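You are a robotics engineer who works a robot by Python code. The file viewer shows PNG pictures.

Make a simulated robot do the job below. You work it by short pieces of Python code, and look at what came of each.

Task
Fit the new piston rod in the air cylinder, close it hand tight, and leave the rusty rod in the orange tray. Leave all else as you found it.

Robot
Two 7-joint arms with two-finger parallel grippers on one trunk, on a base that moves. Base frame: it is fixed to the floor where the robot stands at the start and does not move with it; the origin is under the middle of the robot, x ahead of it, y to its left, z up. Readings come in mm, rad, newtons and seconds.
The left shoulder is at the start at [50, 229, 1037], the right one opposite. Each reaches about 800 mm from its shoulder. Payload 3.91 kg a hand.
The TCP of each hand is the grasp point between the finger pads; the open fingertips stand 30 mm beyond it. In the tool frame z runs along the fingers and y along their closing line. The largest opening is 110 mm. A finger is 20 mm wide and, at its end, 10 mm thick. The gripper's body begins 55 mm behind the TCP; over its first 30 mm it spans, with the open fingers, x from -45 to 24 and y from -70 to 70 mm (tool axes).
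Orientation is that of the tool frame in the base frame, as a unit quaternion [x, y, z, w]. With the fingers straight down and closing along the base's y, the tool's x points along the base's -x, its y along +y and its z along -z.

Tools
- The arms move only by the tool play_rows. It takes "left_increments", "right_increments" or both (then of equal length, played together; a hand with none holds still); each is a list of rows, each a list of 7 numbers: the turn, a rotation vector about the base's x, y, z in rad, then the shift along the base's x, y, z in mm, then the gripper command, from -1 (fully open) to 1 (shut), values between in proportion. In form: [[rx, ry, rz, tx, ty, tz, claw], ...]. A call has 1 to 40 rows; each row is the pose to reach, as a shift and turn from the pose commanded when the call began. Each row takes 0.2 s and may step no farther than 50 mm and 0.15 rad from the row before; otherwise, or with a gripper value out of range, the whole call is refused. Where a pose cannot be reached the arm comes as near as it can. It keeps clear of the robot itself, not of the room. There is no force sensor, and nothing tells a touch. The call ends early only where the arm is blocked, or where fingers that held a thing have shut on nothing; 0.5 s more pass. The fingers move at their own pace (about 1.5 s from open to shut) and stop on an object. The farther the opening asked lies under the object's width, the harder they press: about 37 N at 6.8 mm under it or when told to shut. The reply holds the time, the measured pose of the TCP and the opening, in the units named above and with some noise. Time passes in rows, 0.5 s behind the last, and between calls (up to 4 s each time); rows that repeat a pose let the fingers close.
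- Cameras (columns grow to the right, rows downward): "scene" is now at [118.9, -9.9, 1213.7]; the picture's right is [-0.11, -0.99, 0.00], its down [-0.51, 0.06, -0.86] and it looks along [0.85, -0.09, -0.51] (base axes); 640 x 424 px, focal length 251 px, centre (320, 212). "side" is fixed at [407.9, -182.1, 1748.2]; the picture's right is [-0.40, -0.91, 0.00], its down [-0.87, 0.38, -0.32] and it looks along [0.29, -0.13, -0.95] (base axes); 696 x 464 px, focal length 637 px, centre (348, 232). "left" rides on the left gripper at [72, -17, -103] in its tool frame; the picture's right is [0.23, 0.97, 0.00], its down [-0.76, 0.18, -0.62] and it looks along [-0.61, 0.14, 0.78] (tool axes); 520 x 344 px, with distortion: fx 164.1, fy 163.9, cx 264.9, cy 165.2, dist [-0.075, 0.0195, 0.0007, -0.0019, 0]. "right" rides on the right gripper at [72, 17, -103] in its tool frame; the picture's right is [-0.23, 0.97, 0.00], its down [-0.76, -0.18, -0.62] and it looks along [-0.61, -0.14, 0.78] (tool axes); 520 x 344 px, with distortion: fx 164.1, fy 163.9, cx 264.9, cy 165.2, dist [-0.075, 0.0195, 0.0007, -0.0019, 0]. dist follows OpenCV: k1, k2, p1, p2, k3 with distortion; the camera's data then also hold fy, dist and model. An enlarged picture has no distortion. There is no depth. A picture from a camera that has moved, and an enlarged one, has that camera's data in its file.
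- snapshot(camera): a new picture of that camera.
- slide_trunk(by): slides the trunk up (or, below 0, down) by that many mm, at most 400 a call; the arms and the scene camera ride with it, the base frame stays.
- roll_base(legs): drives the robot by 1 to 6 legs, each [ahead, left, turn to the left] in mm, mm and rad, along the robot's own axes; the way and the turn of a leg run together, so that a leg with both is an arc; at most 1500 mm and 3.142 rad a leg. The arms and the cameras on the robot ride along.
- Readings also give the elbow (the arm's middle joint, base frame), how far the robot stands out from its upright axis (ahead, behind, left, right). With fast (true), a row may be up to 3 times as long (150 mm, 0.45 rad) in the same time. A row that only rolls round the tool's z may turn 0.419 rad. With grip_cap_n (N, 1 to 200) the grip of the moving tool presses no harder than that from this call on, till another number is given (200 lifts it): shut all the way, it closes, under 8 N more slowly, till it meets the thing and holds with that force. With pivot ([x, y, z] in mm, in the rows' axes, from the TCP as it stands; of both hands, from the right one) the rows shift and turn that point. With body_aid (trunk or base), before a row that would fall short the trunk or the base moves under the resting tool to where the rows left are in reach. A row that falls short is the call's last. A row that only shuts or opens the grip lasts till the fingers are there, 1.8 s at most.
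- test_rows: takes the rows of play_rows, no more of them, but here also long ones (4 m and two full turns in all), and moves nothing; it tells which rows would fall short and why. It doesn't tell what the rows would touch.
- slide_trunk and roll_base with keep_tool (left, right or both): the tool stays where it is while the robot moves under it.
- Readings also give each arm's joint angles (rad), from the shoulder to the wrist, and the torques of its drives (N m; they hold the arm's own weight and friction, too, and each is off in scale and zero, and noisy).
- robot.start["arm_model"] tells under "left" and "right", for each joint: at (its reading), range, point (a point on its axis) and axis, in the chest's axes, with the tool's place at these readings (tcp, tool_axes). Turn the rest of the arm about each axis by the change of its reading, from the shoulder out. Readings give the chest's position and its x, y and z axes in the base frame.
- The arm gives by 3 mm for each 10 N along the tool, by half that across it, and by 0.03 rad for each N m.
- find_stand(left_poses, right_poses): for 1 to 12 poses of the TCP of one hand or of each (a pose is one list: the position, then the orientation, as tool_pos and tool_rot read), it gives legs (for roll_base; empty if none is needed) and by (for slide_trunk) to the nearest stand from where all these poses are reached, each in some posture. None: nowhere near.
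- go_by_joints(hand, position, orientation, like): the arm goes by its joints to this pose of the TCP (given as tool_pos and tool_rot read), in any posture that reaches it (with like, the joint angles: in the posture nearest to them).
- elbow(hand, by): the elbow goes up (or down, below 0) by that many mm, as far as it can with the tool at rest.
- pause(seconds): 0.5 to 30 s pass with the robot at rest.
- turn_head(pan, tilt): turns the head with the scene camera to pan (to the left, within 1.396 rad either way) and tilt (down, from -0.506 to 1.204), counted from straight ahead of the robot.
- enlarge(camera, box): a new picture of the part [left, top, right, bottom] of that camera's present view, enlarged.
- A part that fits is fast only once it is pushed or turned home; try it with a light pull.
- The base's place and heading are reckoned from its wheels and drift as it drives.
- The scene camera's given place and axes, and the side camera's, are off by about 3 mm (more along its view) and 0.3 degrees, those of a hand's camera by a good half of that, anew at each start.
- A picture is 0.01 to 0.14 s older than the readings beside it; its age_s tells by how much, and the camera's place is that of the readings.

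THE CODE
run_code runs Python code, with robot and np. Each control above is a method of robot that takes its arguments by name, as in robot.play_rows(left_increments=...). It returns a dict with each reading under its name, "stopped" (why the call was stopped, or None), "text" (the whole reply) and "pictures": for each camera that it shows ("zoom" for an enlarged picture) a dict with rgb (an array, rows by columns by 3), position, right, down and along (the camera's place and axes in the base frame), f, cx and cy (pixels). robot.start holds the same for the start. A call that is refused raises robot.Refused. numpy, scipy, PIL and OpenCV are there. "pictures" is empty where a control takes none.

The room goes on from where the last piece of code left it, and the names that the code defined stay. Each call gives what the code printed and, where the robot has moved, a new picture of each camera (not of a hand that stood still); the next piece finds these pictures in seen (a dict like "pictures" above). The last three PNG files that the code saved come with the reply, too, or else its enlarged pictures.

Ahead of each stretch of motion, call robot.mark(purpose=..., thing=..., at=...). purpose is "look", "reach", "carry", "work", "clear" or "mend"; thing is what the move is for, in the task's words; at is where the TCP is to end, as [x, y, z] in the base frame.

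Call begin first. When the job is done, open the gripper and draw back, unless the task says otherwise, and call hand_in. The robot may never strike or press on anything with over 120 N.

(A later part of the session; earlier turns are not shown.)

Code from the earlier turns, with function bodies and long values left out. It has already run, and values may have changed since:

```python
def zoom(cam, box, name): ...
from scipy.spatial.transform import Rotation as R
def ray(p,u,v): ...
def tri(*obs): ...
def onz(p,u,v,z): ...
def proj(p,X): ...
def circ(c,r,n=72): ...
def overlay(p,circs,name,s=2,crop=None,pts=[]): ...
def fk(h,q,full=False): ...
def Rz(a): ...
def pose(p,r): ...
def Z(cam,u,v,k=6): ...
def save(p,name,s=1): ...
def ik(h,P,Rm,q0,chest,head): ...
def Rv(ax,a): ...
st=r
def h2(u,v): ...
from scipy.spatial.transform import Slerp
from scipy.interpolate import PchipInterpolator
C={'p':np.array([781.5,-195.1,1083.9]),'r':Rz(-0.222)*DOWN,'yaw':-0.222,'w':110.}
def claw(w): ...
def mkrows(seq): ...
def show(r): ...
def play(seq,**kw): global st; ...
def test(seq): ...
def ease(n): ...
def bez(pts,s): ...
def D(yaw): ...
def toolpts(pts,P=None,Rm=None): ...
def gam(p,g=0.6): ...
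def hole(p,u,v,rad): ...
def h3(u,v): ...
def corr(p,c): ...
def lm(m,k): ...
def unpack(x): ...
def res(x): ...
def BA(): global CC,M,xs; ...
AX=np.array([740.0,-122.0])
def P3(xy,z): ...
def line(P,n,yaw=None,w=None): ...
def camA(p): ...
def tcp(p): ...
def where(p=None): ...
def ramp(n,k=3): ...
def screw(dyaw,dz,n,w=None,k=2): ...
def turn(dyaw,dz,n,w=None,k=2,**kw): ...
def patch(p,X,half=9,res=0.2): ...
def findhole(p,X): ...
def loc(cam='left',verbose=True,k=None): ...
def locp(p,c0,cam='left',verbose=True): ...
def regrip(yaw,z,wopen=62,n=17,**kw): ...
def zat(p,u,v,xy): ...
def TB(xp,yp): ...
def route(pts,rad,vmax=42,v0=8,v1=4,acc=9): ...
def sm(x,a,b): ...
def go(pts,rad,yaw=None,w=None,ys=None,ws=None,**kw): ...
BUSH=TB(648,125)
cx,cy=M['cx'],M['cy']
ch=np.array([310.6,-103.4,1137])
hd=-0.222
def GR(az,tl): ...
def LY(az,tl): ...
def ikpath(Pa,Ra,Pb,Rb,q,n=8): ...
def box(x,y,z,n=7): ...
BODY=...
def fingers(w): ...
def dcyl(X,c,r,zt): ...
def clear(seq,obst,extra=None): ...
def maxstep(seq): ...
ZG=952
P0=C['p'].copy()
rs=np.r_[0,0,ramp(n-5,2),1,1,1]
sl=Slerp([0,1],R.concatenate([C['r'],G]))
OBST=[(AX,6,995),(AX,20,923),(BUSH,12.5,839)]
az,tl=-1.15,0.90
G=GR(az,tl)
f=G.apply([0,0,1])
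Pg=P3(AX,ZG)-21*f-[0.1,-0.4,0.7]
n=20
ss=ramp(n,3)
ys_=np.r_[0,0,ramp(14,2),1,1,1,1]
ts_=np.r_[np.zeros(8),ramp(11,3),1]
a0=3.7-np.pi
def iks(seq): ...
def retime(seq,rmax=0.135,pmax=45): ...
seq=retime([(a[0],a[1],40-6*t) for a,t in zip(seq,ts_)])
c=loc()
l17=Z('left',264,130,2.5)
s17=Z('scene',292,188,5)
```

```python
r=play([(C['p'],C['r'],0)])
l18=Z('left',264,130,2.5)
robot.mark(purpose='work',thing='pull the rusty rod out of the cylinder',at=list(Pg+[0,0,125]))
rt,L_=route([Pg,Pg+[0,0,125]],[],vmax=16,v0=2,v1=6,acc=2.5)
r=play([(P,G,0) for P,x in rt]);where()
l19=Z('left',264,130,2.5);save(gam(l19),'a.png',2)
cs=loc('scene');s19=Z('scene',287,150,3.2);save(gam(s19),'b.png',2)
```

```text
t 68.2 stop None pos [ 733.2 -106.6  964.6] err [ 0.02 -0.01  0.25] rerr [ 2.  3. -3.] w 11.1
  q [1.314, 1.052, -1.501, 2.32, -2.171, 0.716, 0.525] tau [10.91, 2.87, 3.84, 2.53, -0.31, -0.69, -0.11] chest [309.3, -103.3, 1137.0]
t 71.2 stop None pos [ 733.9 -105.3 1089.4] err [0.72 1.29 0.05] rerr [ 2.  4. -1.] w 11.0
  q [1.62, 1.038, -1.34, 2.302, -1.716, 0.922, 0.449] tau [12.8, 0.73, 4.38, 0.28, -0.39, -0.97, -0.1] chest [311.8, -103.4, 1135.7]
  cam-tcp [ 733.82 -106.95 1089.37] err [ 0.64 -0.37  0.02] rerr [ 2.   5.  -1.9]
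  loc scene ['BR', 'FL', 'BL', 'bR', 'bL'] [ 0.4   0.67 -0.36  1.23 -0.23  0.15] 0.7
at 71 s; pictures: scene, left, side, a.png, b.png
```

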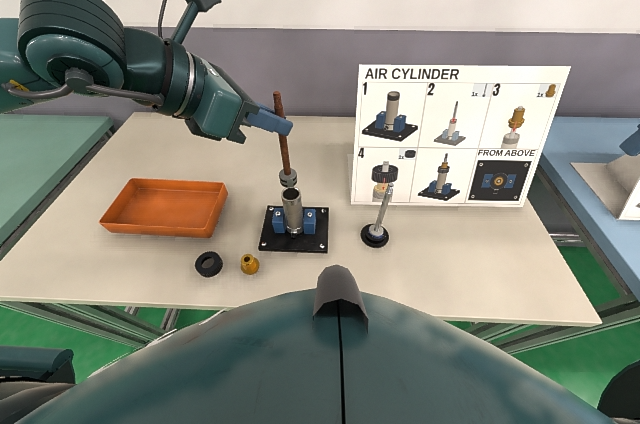

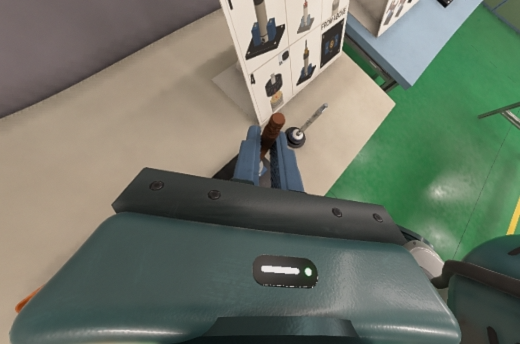

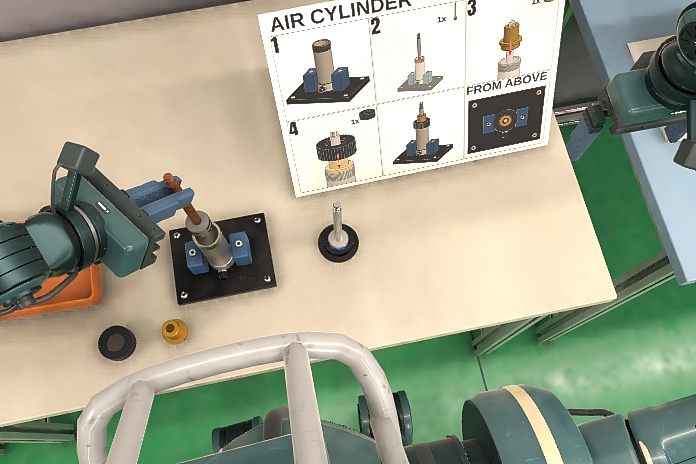

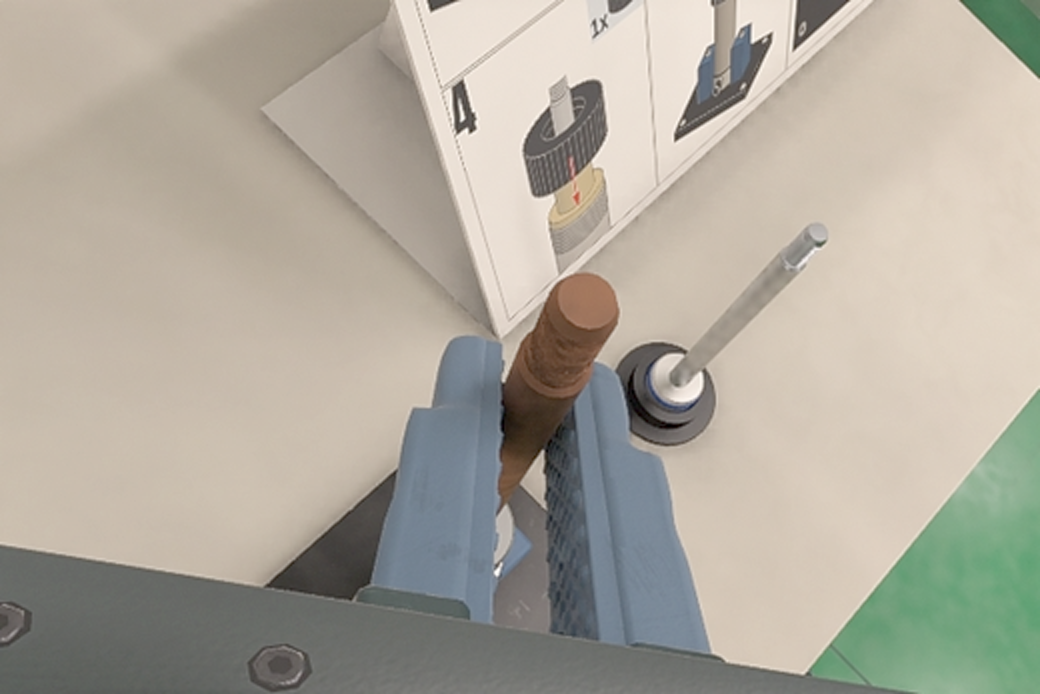

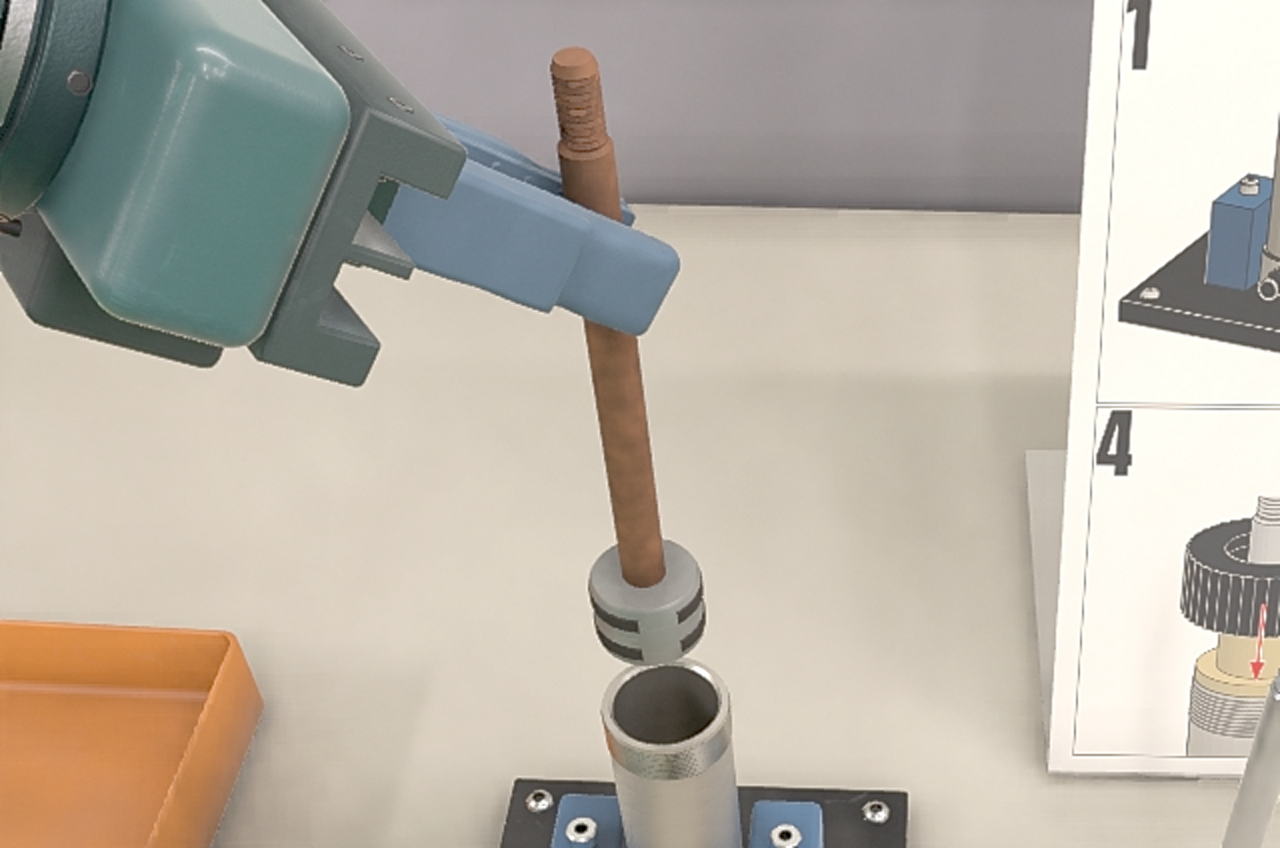

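```python
s19b=Z('scene',289,180,6)
overlay(gam(corr(s19b,cs)),[((cx+.5,cy,994.8+124.8-143),14.7),((cx+.5,cy,994.8+124.8-165),15.7),((cx,cy,922.8),17)],'a.png',s=4,crop=[230,100,410,380])
Lr=LY(hd-np.pi/2,tl);fl=Lr.apply([0,0,1])
gp=np.array([0,0,21.]);up_t=np.array([np.sin(tl),0,-np.cos(tl)])
RODPTS=np.array([gp+up_t*s for s in np.linspace(43,-123,12)])
Gl=P3(TB(786,306),832);Pl=Gl-21*fl
P0=C['p'].copy();n=20;ss=ramp(n,4);rs=np.r_[ramp(15,2),np.ones(5)]
sl=Slerp([0,1],R.concatenate([G,Lr]))
seq=retime([(bez([P0,P0+[25,70,10],Pl+[0,0,170],Pl],s),sl(min(t,1)),0) for s,t in zip(ss,rs)])
clear(seq,[(AX,20,923)],RODPTS);print(maxstep(seq));iks(seq);t=test(seq+[(Pl-[0,0,15],Lr,0)])
```

```text
[ 734. -104. 1090.] body [182] fing [139] zmin 1062 load [30] z 953 end [747.  51. 953.]
[ 736.  -98. 1090.] body [189] fing [137] zmin 1060 load [31] z 953 end [744.  67. 953.]
[ 740.  -90. 1090.] body [198] fing [135] zmin 1058 load [44] z 954 end [741.  92. 954.]
[ 745.  -77. 1089.] body [207] fing [134] zmin 1056 load [68] z 956 end [739. 121. 956.]
[ 751.  -60. 1085.] body [215] fing [133] zmin 1051 load [98] z 958 end [738. 155. 958.]
[ 759.  -43. 1080.] body [215] fing [134] zmin 1045 load [124] z 959 end [739. 188. 959.]
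[ 767.  -24. 1072.] body [209] fing [133] zmin 1038 load [144] z 960 end [741. 222. 960.]
[ 775.   -6. 1062.] body [201] fing [136] zmin 1029 load [156] z 961 end [745. 255. 961.]
[ 783.   12. 1050.] body [193] fing [143] zmin 1017 load [158] z 961 end [749. 286. 961.]
[ 791.   30. 1036.] body [179] fing [154] zmin 1003 load [156] z 960 end [754. 315. 960.]
[ 799.   47. 1020.] body [152] fing [167] zmin 986 load [157] z 958 end [759. 342. 958.]
[ 807.   63. 1002.] body [125] fing [179] zmin 969 load [161] z 954 end [766. 366. 954.]
[813.  77. 982.] body [101] fing [181] zmin 950 load [168] z 949 end [773. 386. 949.]
[819.  90. 959.] body [88] fing [178] zmin 928 load [177] z 937 end [779. 402. 937.]
[824. 100. 935.] body [79] fing [179] zmin 904 load [188] z 918 end [783. 413. 918.]
[828. 108. 908.] body [72] fing [182] zmin 878 load [196] z 892 end [785. 422. 892.]
[830. 112. 885.] body [70] fing [186] zmin 855 load [201] z 869 end [786. 426. 869.]
[831. 114. 867.] body [72] fing [188] zmin 837 load [203] z 851 end [786. 428. 851.]
[831. 114. 855.] body [73] fing [188] zmin 824 load [204] z 838 end [786. 429. 838.]
[831. 114. 848.] body [73] fing [188] zmin 818 load [204] z 832 end [786. 429. 832.]
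(20, np.float64(28.001805701738544), 0.12851933463965334)
[ 1.63  1.03 -1.34  2.29 -1.69  0.96  0.41] 0.0 [ 638.  320. 1153.]
[ 1.67  1.01 -1.34  2.25 -1.61  1.04  0.34] 0.0 [ 641.  315. 1159.]
[ 1.71  0.97 -1.35  2.2  -1.53  1.16  0.25] 0.0 [ 648.  306. 1168.]
[ 1.75  0.94 -1.36  2.14 -1.47  1.28  0.16] 0.0 [ 652.  300. 1176.]
[ 1.77  0.93 -1.38  2.09 -1.43  1.4   0.06] 0.0 [ 654.  295. 1181.]
[ 1.79  0.91 -1.41  2.04 -1.42  1.5  -0.02] 0.0 [ 657.  291. 1186.]
[ 1.81  0.89 -1.45  1.99 -1.42  1.6  -0.11] 0.0 [ 659.  287. 1189.]
[ 1.81  0.88 -1.49  1.96 -1.45  1.68 -0.19] 0.0 [ 661.  283. 1190.]
[ 1.82  0.86 -1.54  1.93 -1.49  1.75 -0.26] 0.0 [ 664.  279. 1190.]
[ 1.81  0.85 -1.59  1.9  -1.54  1.81 -0.34] 0.0 [ 667.  275. 1189.]
[ 1.8   0.83 -1.66  1.88 -1.61  1.86 -0.41] 0.0 [ 670.  271. 1186.]
[ 1.78  0.81 -1.72  1.86 -1.68  1.9  -0.47] 0.0 [ 675.  265. 1183.]
[ 1.76  0.78 -1.79  1.84 -1.76  1.92 -0.52] 0.0 [ 680.  258. 1177.]
[ 1.73  0.77 -1.86  1.82 -1.83  1.92 -0.55] 0.0 [ 683.  254. 1169.]
[ 1.69  0.76 -1.9   1.8  -1.89  1.89 -0.57] 0.0 [ 684.  252. 1159.]
[ 1.65  0.77 -1.93  1.77 -1.93  1.83 -0.57] 0.0 [ 684.  254. 1148.]
[ 1.61  0.76 -1.95  1.75 -1.97  1.79 -0.56] 0.0 [ 685.  253. 1138.]
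[ 1.57  0.75 -1.96  1.72 -1.99  1.76 -0.55] 0.0 [ 686.  250. 1130.]
[ 1.55  0.75 -1.97  1.71 -2.01  1.73 -0.54] 0.0 [ 687.  248. 1124.]
[ 1.54  0.74 -1.98  1.7  -2.01  1.72 -0.54] 0.0 [ 688.  247. 1121.]
every row is in reach
at 71 s; pictures: scene, side, a.png
```

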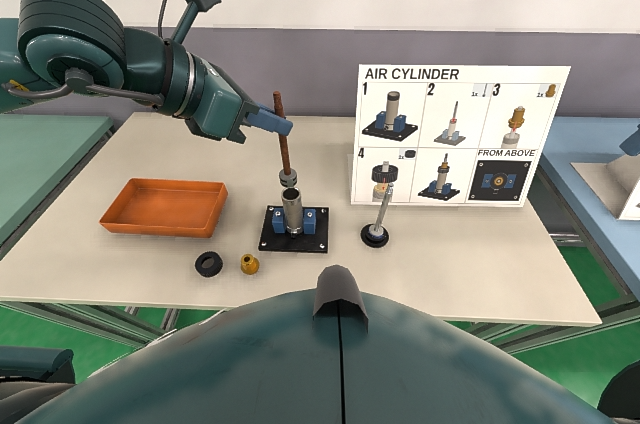

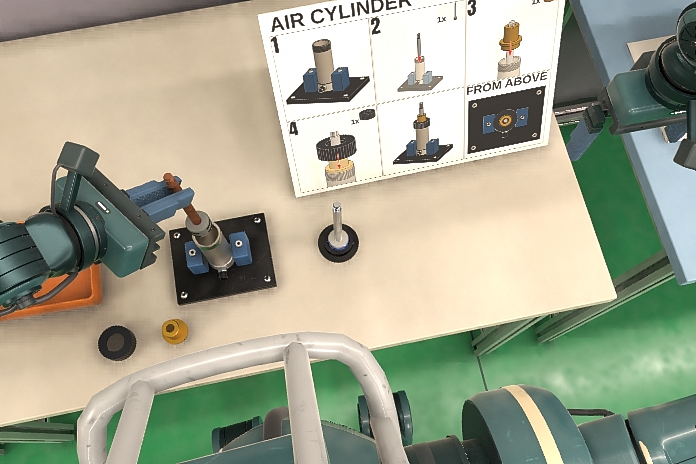

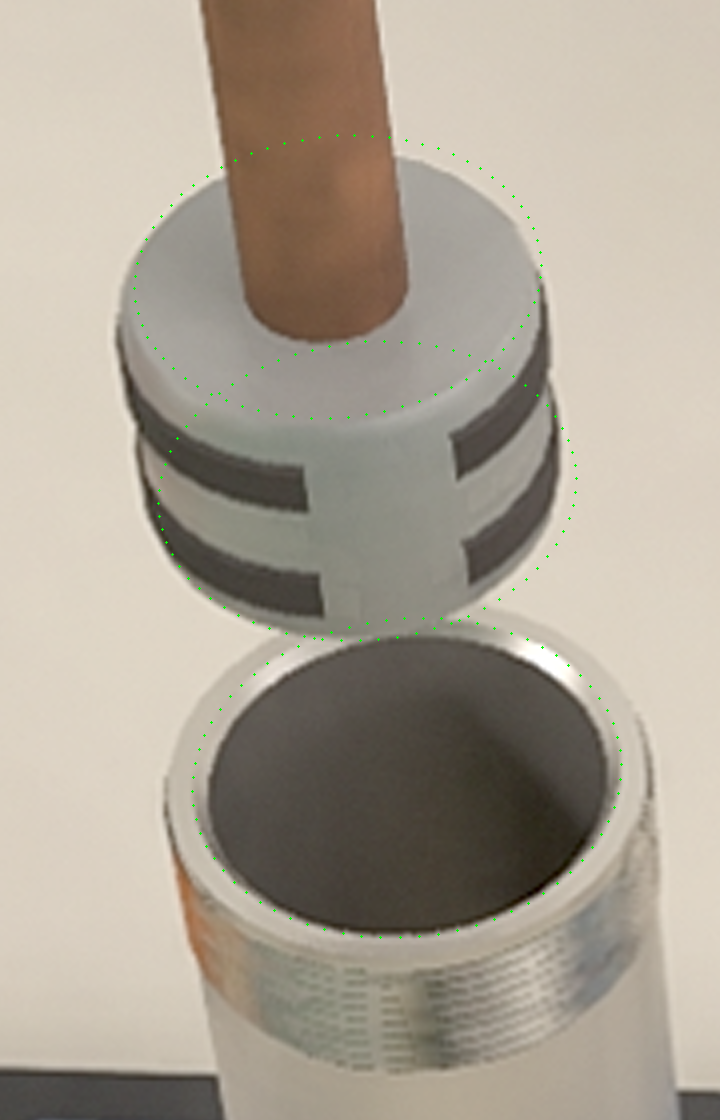

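```python
robot.mark(purpose='carry',thing='rusty rod, to the orange tray',at=list(Pl-[0,0,14]))
r=play(seq);where()
l20=Z('left',264,130,2.5);save(gam(l20),'a.png',1)
cs=loc('scene');u,v=proj(seen['scene'],P3(TB(786,345),830));s20=Z('scene',u,v,3.6)
tp=C['p']+C['r'].apply(RODPTS)
overlay(gam(corr(s20,cs),.8),[],'b.png',s=2,pts=tp)
d20=Z('side',70,260,4);overlay(corr(d20,CC['d']),[],'c.png',s=2,pts=tp)
```

```text
t 75.7 stop None pos [831.3 113.5 848.6] err [ 0.34 -0.86  0.15] rerr [-2.  2. -2.] w 11.0
  q [1.663, 0.693, -2.15, 1.698, -1.913, 1.623, -0.504] tau [17.57, 1.35, 3.62, 1.26, -0.44, 1.07, -0.11] chest [310.2, -101.7, 1136.4]
  cam-tcp [831.33 112.7  849.37] err [ 0.37 -1.66  0.92] rerr [-2.2  4.3  0.4]
  loc scene ['BR', 'BL', 'bR', 'bL'] [ 0.31  0.77 -0.18  1.48 -0.13 -0.16] 0.8
at 76 s; pictures: scene, left, side, a.png, b.png, c.png
```

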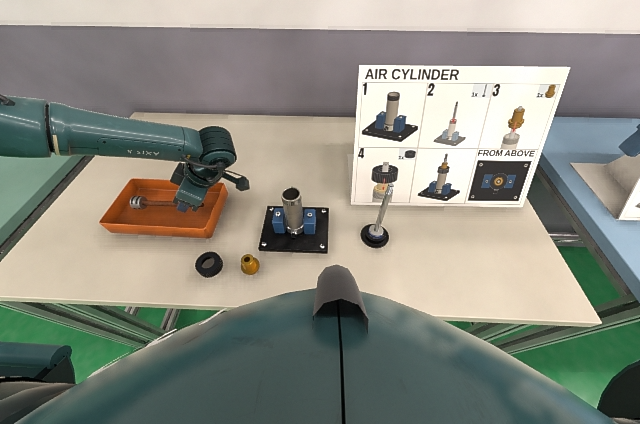

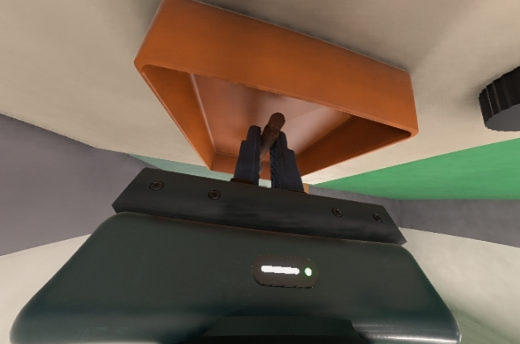

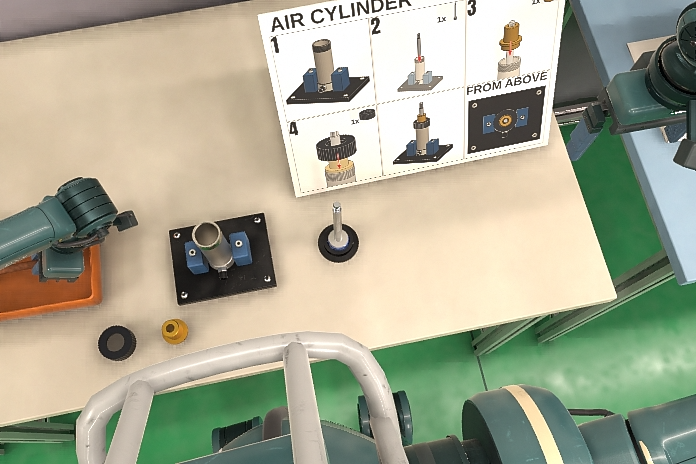

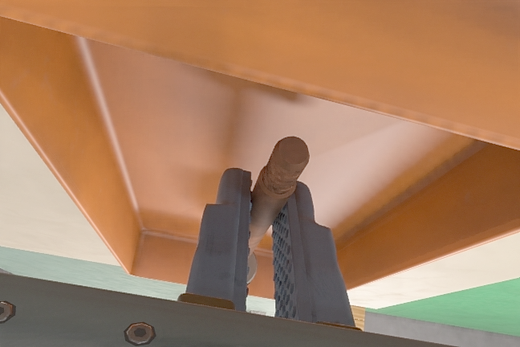

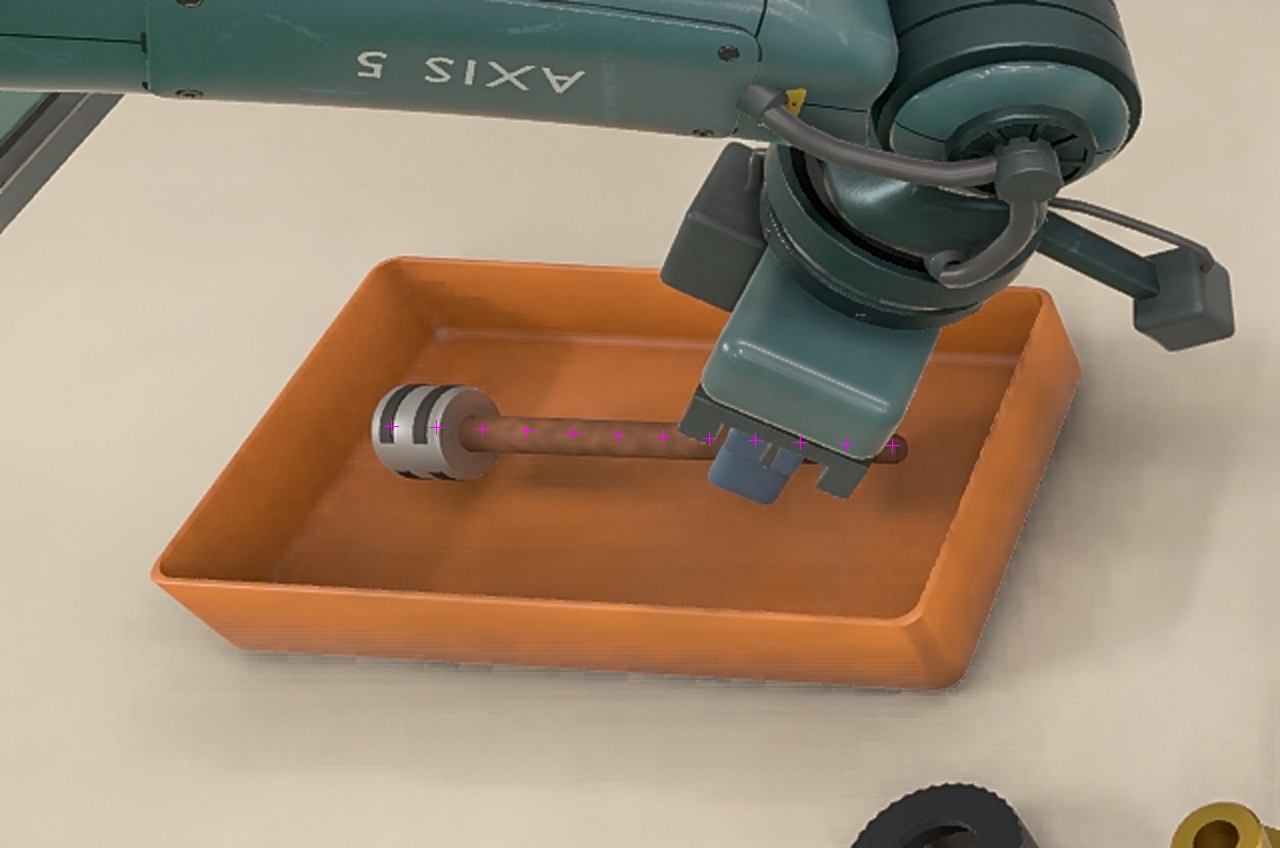

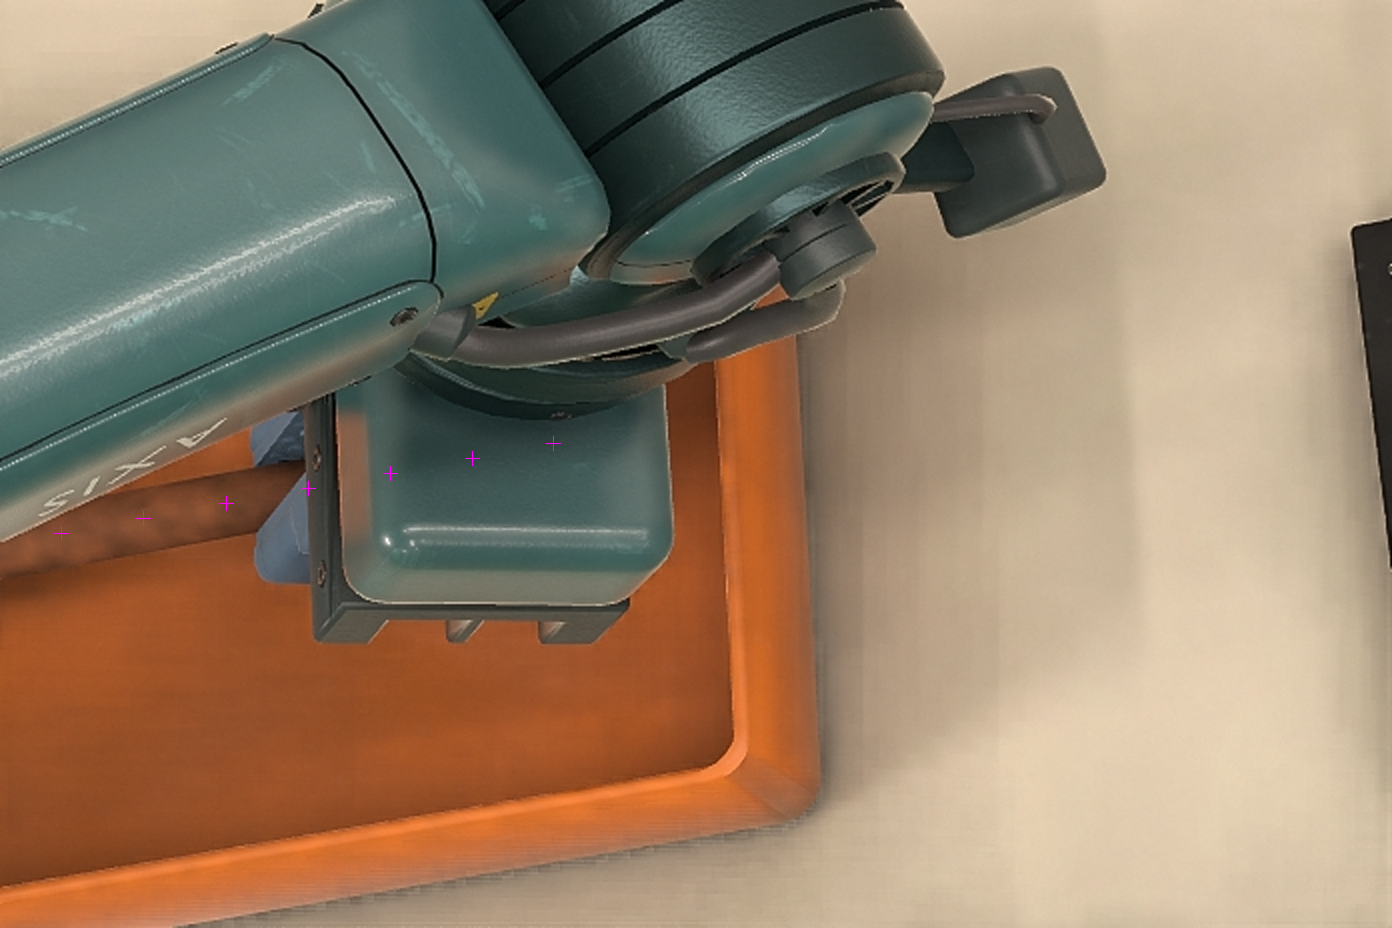

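```python
Pd=Pl-[0,0,14.3]
r=play([(Pl+(Pd-Pl)*s,Lr,0) for s in (0.35,0.7,0.9,1)]);where()
robot.mark(purpose='clear',thing='rusty rod',at=list(Pd))
r=play([(Pd,Lr,34)])
l21=Z('left',264,130,2.5);save(gam(l21),'a.png',1)
s21=Z('scene',u,v,3.6);save(s21,'b.png',1)
cs=loc('scene');s21r=Z('scene',380,214,5);d21=Z('side',338,232,6)
nx,ny=M['nx'],M['ny']
overlay(corr(s21r,cs),[((nx,ny,M['nzt']),4),((nx,ny,M['nzp']),14.7)],'c.png',s=2,crop=[180,20,460,400])
```

```text
t 76.7 stop None pos [830.9 114.5 834.4] err [-0.06  0.14  0.25] rerr [8. 1. 1.] w 11.0
  q [1.63, 0.674, -2.159, 1.67, -1.93, 1.609, -0.49] tau [15.2, 0.9, 3.19, 1.12, -0.28, 0.44, -0.06] chest [310.0, -102.0, 1136.5]
  cam-tcp [830.2  114.08 835.09] err [-0.76 -0.29  0.94] rerr [ 8.3 -0.4  0.4]
t 77.5 stop None pos [830.7 112.7 834.4] err [-0.26 -1.66  0.25] rerr [-1.  2.  1.] w 34.1
  q [1.63, 0.679, -2.157, 1.672, -1.93, 1.602, -0.492] tau [16.78, 1.59, 3.43, 1.41, -0.35, 0.68, -0.11] chest [310.1, -101.8, 1136.4]
  loc scene ['BR', 'BL', 'bR', 'bL'] [ 0.36  0.85 -0.19  1.66 -0.05 -0.23] 0.9
at 78 s; pictures: scene, left, side, a.png, b.png, c.png
```

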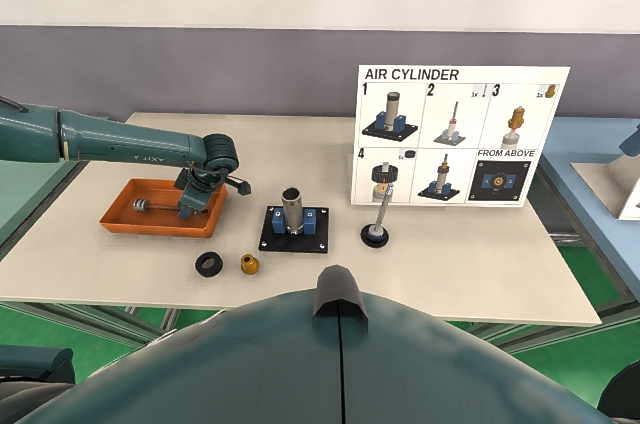

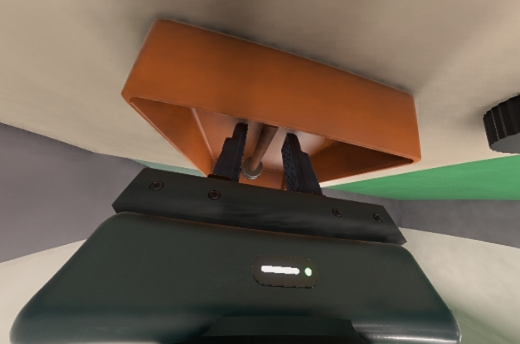

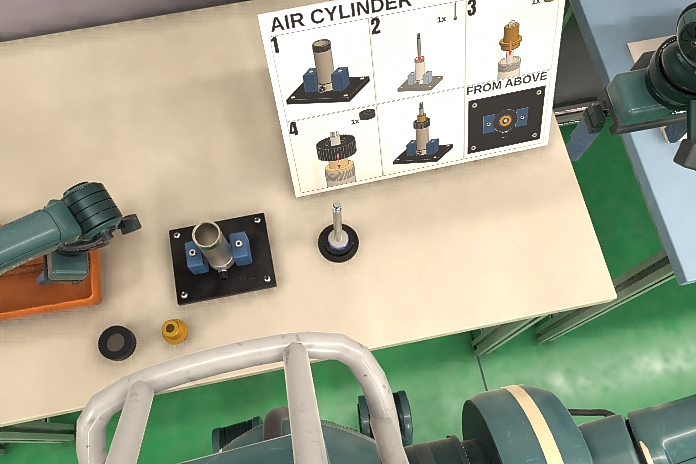

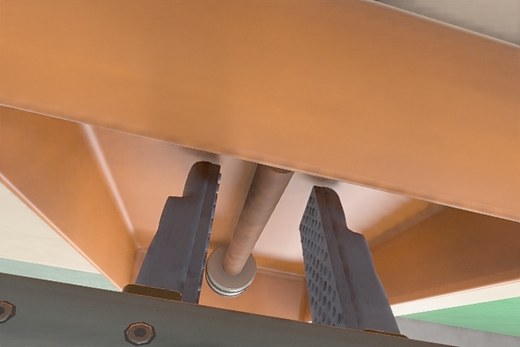

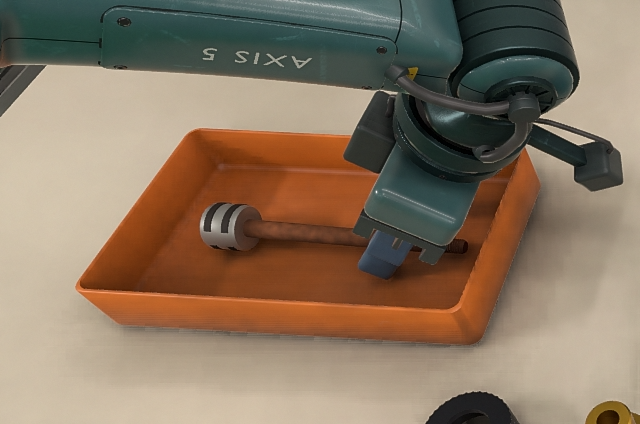

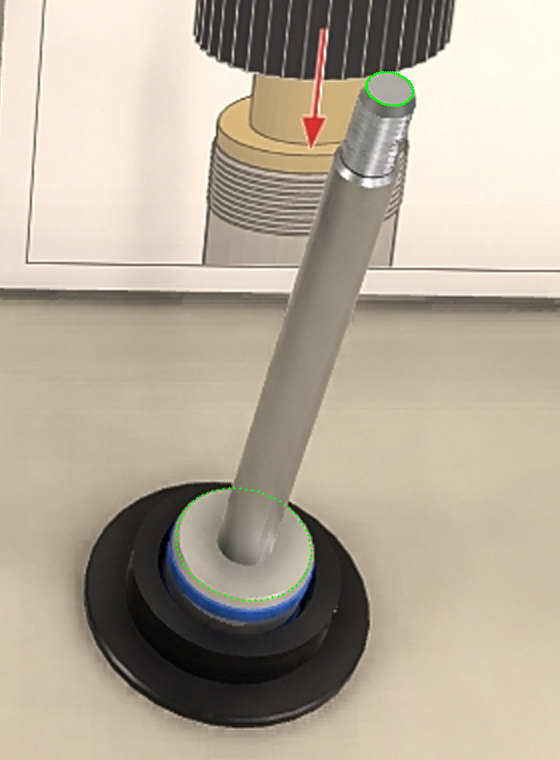

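```python
NR=np.array([nx-0.3,ny+0.6]);yawN=hd+np.pi/2
rt,L_=route([C['p'],C['p']+[-5,-25,195],P3(NR,1040),P3(NR,934.5)],[(130,140),(90,40)],vmax=42,v0=8,v1=3,acc=9)
seq=retime([(P,GR(hd-np.pi/2,(tl-np.pi/2)*(1-sm(x,20,330))),34) for P,x in rt])
clear(seq,[(AX,20,923),(NR,6,967)]);print(maxstep(seq));t=test(seq)
if 'every row' in t['text']:
    robot.mark(purpose='reach',thing='new piston rod',at=list(P3(NR,934.5)))
    r=play(seq);C['yaw']=yawN;where()
    l22=Z('left',264,130,2.5)
    overlay(gam(corr(l22,CC['l'])),[((nx,ny,948),6),((nx,ny,M['nzp']),14.7)],'a.png',s=2)
    s22=Z('scene',385,205,4.5);save(gam(s22),'b.png',2)
```

```text
[831. 113. 846.] body [71, 246] fing [186, 380] zmin 816
[830. 110. 866.] body [70, 250] fing [184, 378] zmin 836
[829. 107. 895.] body [73, 259] fing [182, 376] zmin 864
[828. 100. 932.] body [94, 259] fing [185, 372] zmin 900
[823.  84. 969.] body [112, 262] fing [189, 363] zmin 937
[815.  59. 999.] body [137, 260] fing [177, 348] zmin 967
[ 804.   26. 1019.] body [161, 246] fing [149, 324] zmin 988
[ 791.  -11. 1030.] body [172, 230] fing [119, 287] zmin 999
[ 777.  -49. 1033.] body [167, 211] fing [94, 245] zmin 1003
[ 764.  -88. 1034.] body [166, 190] fing [82, 205] zmin 1004
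[ 751. -126. 1035.] body [167, 170] fing [82, 165] zmin 1005
[ 737. -164. 1036.] body [168, 158] fing [84, 127] zmin 1006
[ 724. -202. 1037.] body [170, 142] fing [99, 90] zmin 1007
[ 711. -240. 1037.] body [178, 128] fing [124, 58] zmin 1007
[ 699. -273. 1030.] body [186, 118] fing [147, 35] zmin 1000
[ 692. -293. 1010.] body [180, 98] fing [158, 17] zmin 980
[ 692. -295.  985.] body [160, 73] fing [152, 11] zmin 955
[ 692. -295.  965.] body [143, 53] fing [149, 11] zmin 935
[ 692. -295.  950.] body [132, 38] fing [149, 11] zmin 920
[ 692. -295.  940.] body [124, 28] fing [149, 11] zmin 910
[ 692. -295.  934.] body [121, 23] fing [149, 11] zmin 904
(21, np.float64(40.56816064663174), 0.10870248578165131)
every row is in reach
t 82.0 stop None pos [ 693.5 -294.8  934.4] err [ 1.88  0.15 -0.1 ] rerr [-4.  5. -1.] w 34.1
  q [1.703, -0.07, -1.77, 1.393, -1.396, 1.389, -0.138] tau [16.65, 2.14, 4.0, 0.62, -0.13, -0.02, -0.13] chest [310.8, -103.3, 1137.7]
  cam-tcp [ 692.   -294.7   934.98] err [0.38 0.25 0.48] rerr [-1.6  4.9  0. ]
at 82 s; pictures: scene, left, side, a.png, b.png
```

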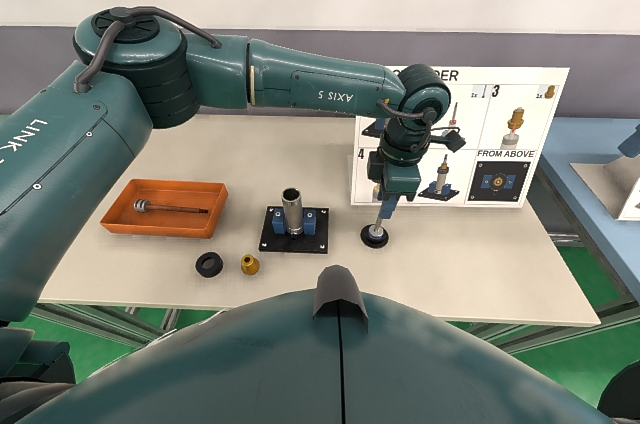

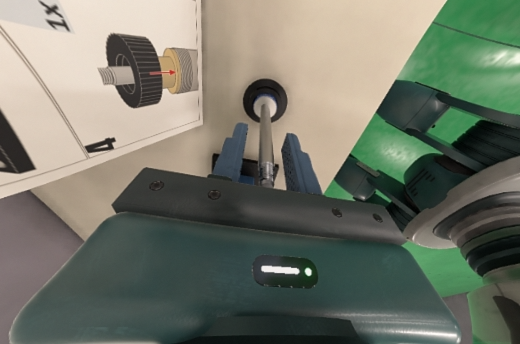

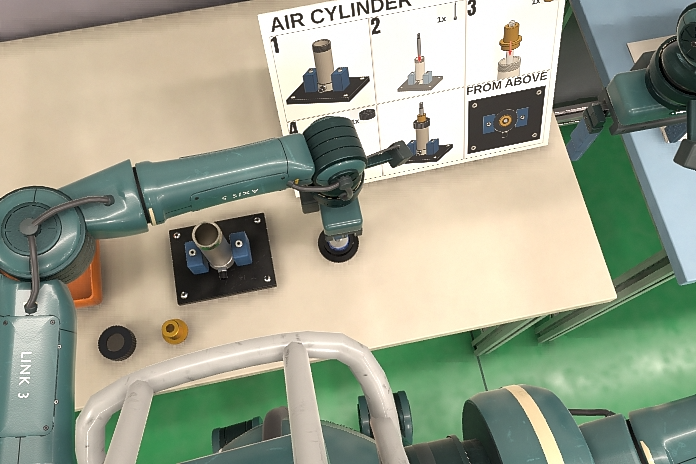

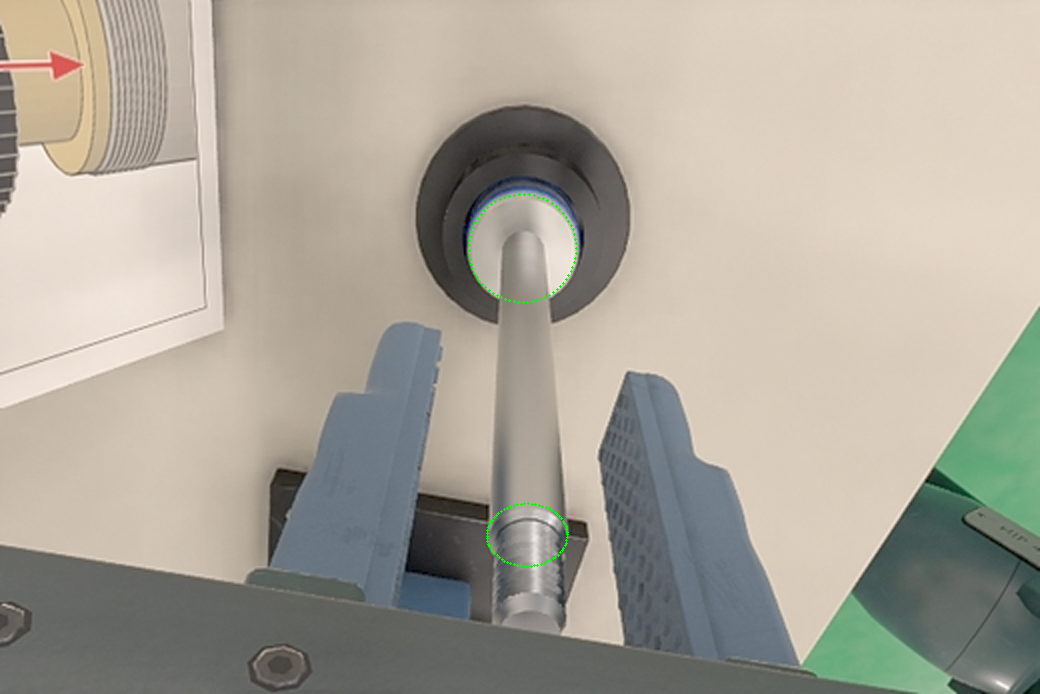

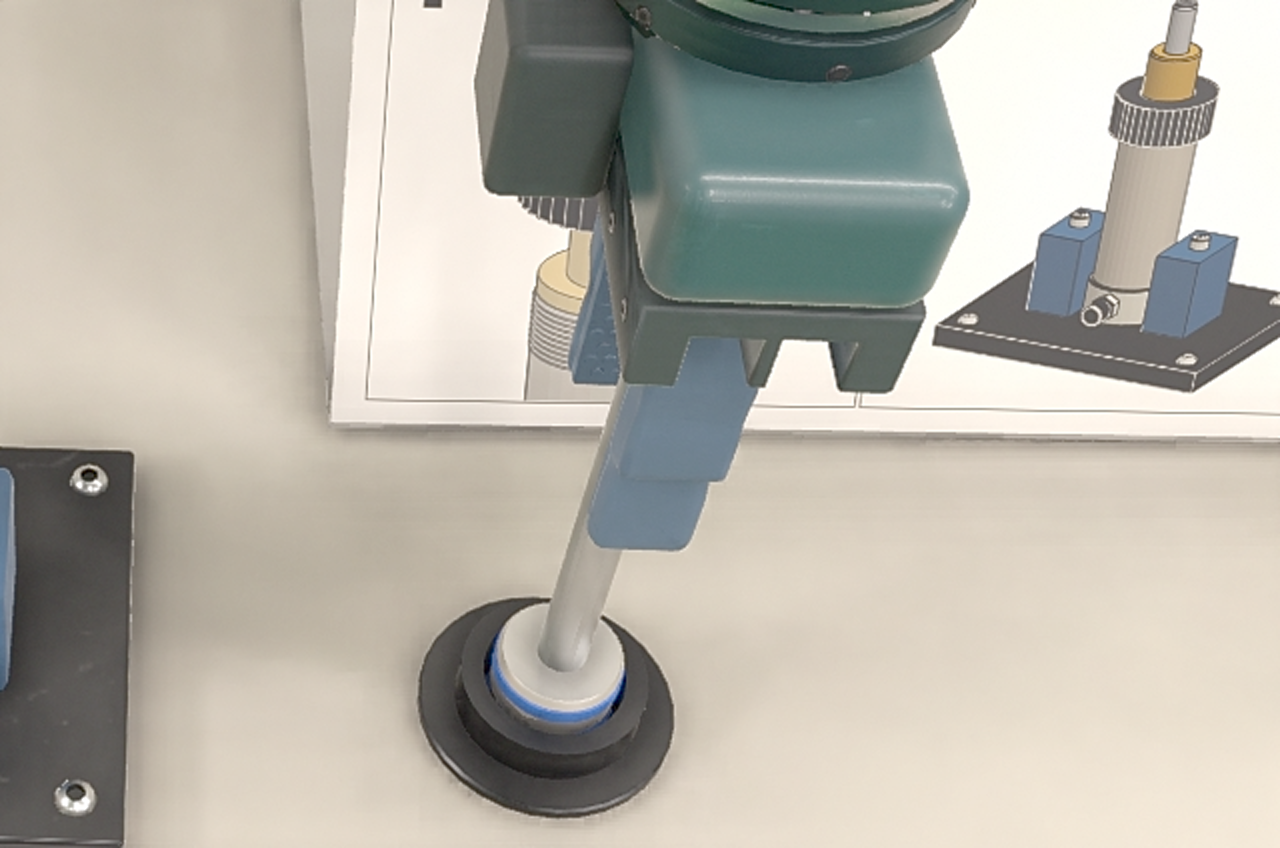

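```python
r=play([(C['p'],C['r'],0)]);l23=Z('left',264,130,2.5)
if 8<r['left_grip_width']<13:
    robot.mark(purpose='carry',thing='new piston rod, to the barrel',at=list(P3(AX,1063)))
    A2=AX+[-0.3,0.2]
    seq=go([P3(NR,1085),P3(A2,1090),P3(A2,1063)],[(100,90),(45,18)],v0=3,v1=2,acc=5,vmax=32)
    r=play(seq);where();c=loc()
    l24=Z('left',264,100,6)
    overlay(gam(corr(l24,c),.8),[((cx,cy,922.8),19.5),((cx,cy,952.6),14.7)],'a.png',s=3)
    cs=loc('scene');s24=Z('scene',290,183,6)
    overlay(gam(corr(s24,cs),.8),[((cx,cy,952.6),14.7),((cx,cy,931.6),15.7),((cx,cy,922.8),17.2)],'b.png',s=4,crop=[230,100,410,380])
```

```text
t 82.8 stop None pos [ 693.5 -294.9  934.5] err [1.88 0.05 0.  ] rerr [-4.  5. -1.] w 11.3
  q [1.703, -0.07, -1.77, 1.393, -1.398, 1.389, -0.138] tau [16.7, 2.4, 3.93, 0.71, -0.1, 0.06, -0.1] chest [310.7, -103.3, 1137.7]
t 86.8 stop None pos [ 740.3 -123.4 1063.6] err [ 0.6 -1.6  0.6] rerr [-4.  5. -1.] w 11.2
  q [1.901, 0.489, -1.606, 1.758, -1.258, 1.632, -0.298] tau [15.86, 1.44, 4.33, 0.15, -0.13, 0.02, -0.1] chest [310.1, -102.9, 1136.5]
  cam-tcp [ 738.89 -123.13 1062.59] err [-0.81 -1.33 -0.41] rerr [-2.9  5.  -1.3]
  loc ['FR', 'BR', 'FL', 'BL', 'bR'] tcp [ 740.03 -122.53 1063.46] err [ 0.33 -0.73  0.46] rerr [-2.4  5.1 -0.6] max 2.0
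  loc scene ['BR', 'BL', 'bR', 'bL'] [ 0.22  0.97 -0.15  1.91  0.01  0.3 ] 1.0
at 87 s; pictures: scene, left, side, a.png, b.png
```

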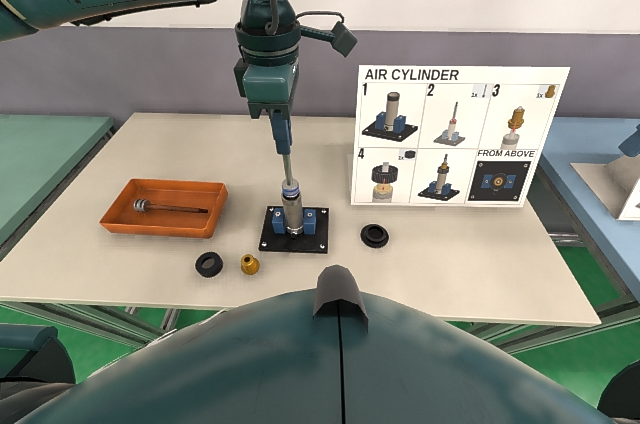

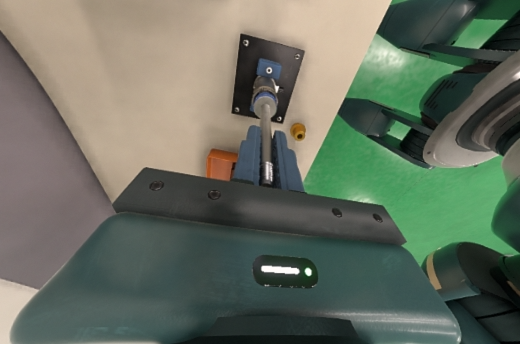

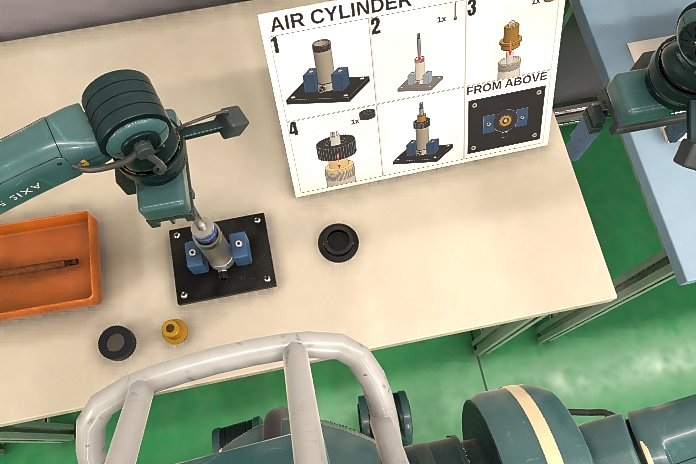

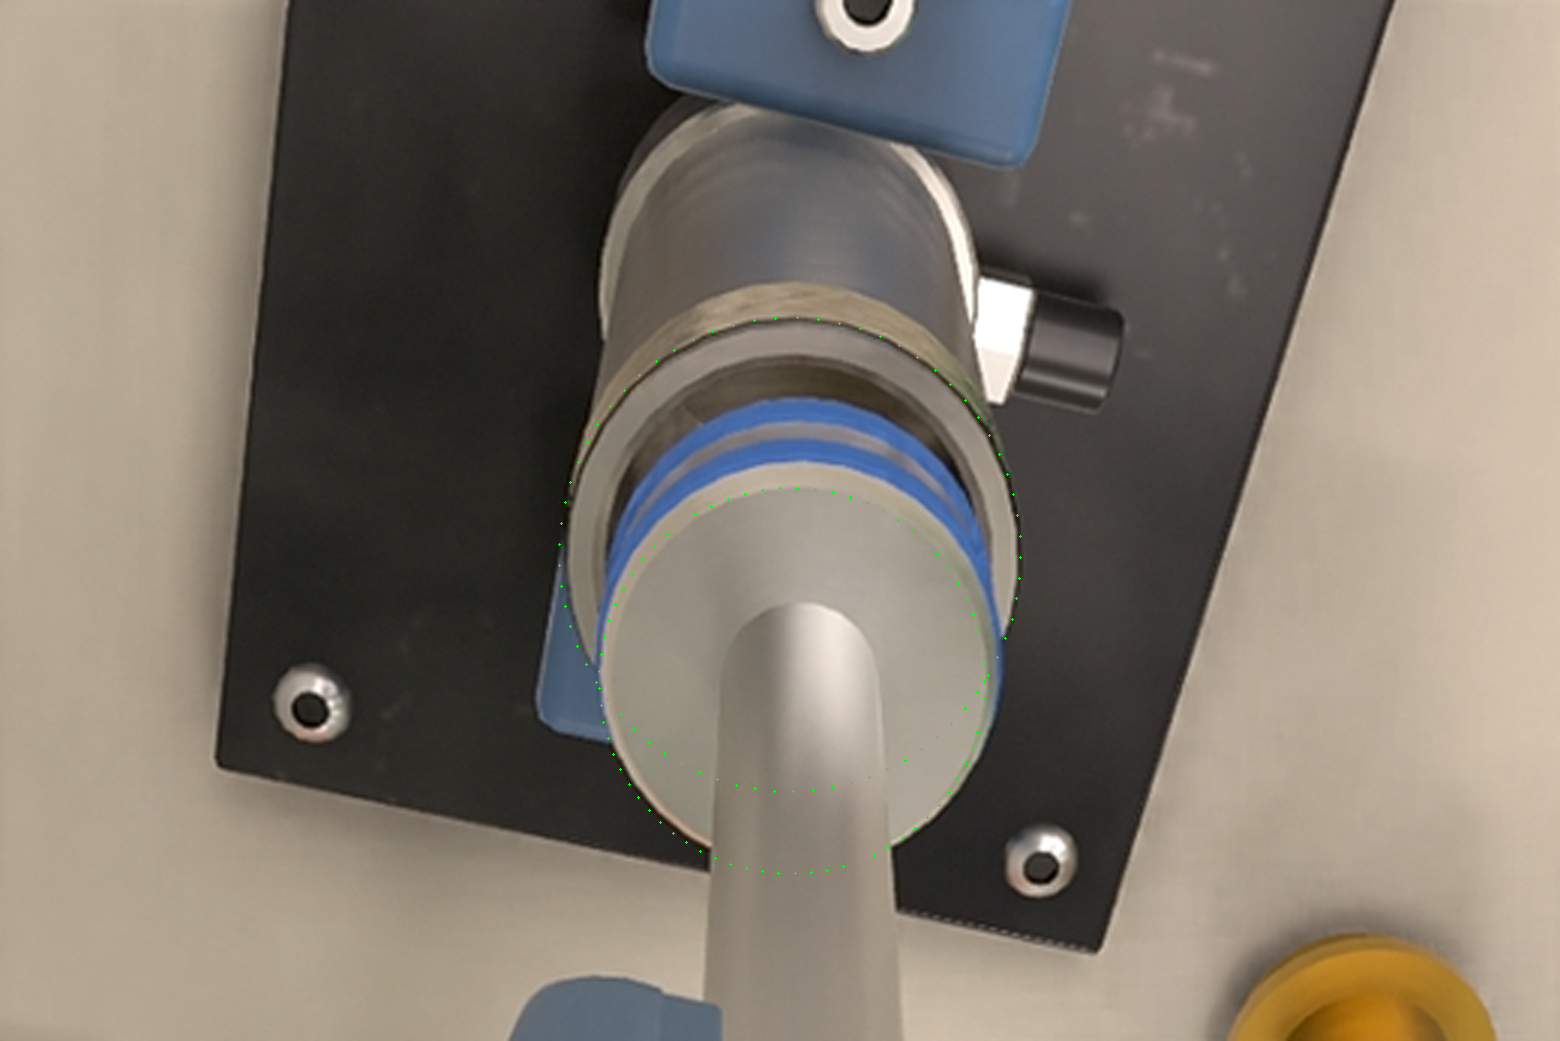

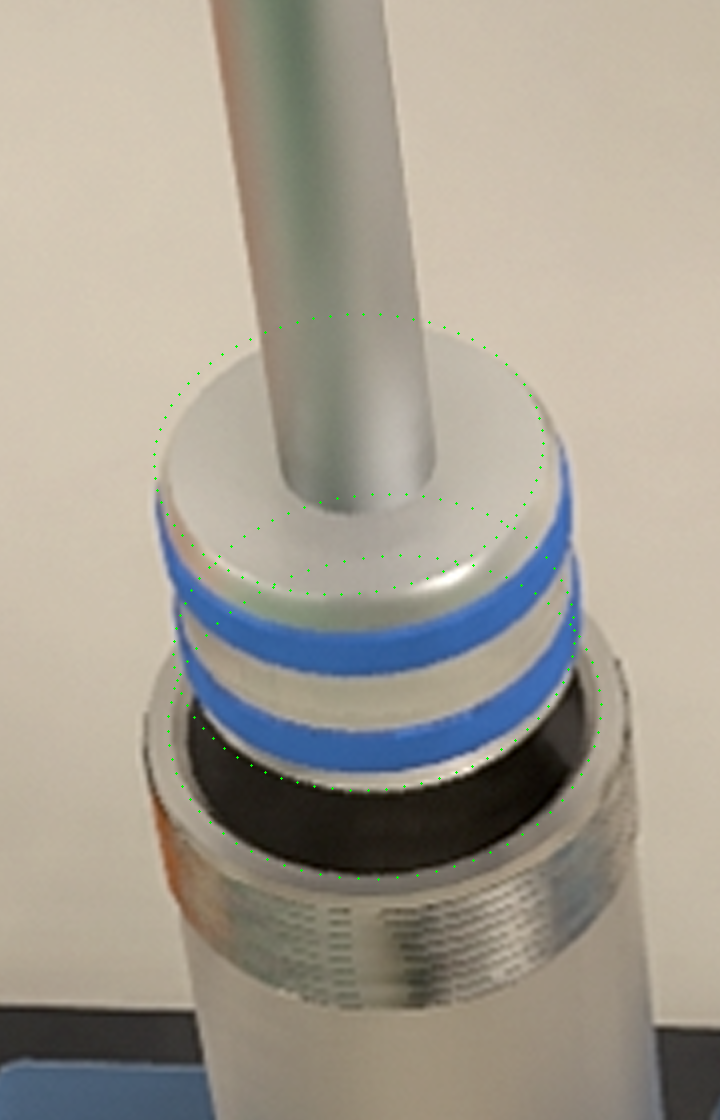

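```python
A2=A2+[0.1,0.25]
robot.mark(purpose='work',thing='push the new piston rod into the barrel',at=list(P3(A2,961)))
r=play(go([P3(A2,1040)],[],v0=2,v1=3,acc=1,vmax=4));where();c=loc()
l25=Z('left',264,130,2.5);save(gam(l25),'a.png',1)
s25=Z('scene',290,183,6);save(gam(s25),'b.png',1)
```

```text
t 88.6 stop None pos [ 740.5 -122.7 1040.3] err [ 0.7  -1.15  0.3 ] rerr [-4.  5. -1.] w 11.2
  q [1.878, 0.496, -1.649, 1.784, -1.29, 1.58, -0.293] tau [16.07, 1.63, 4.4, 0.41, -0.13, -0.02, -0.08] chest [310.8, -103.9, 1137.8]
  cam-tcp [ 740.1  -121.83 1040.71] err [ 0.3  -0.28  0.71] rerr [0.  6.4 0.6]
  loc ['FR', 'BR', 'FL', 'BL', 'bR'] tcp [ 740.88 -122.   1040.95] err [ 1.08 -0.45  0.95] rerr [-0.9  6.1 -0.3] max 1.0
at 89 s; pictures: scene, left, side, a.png, b.png
```

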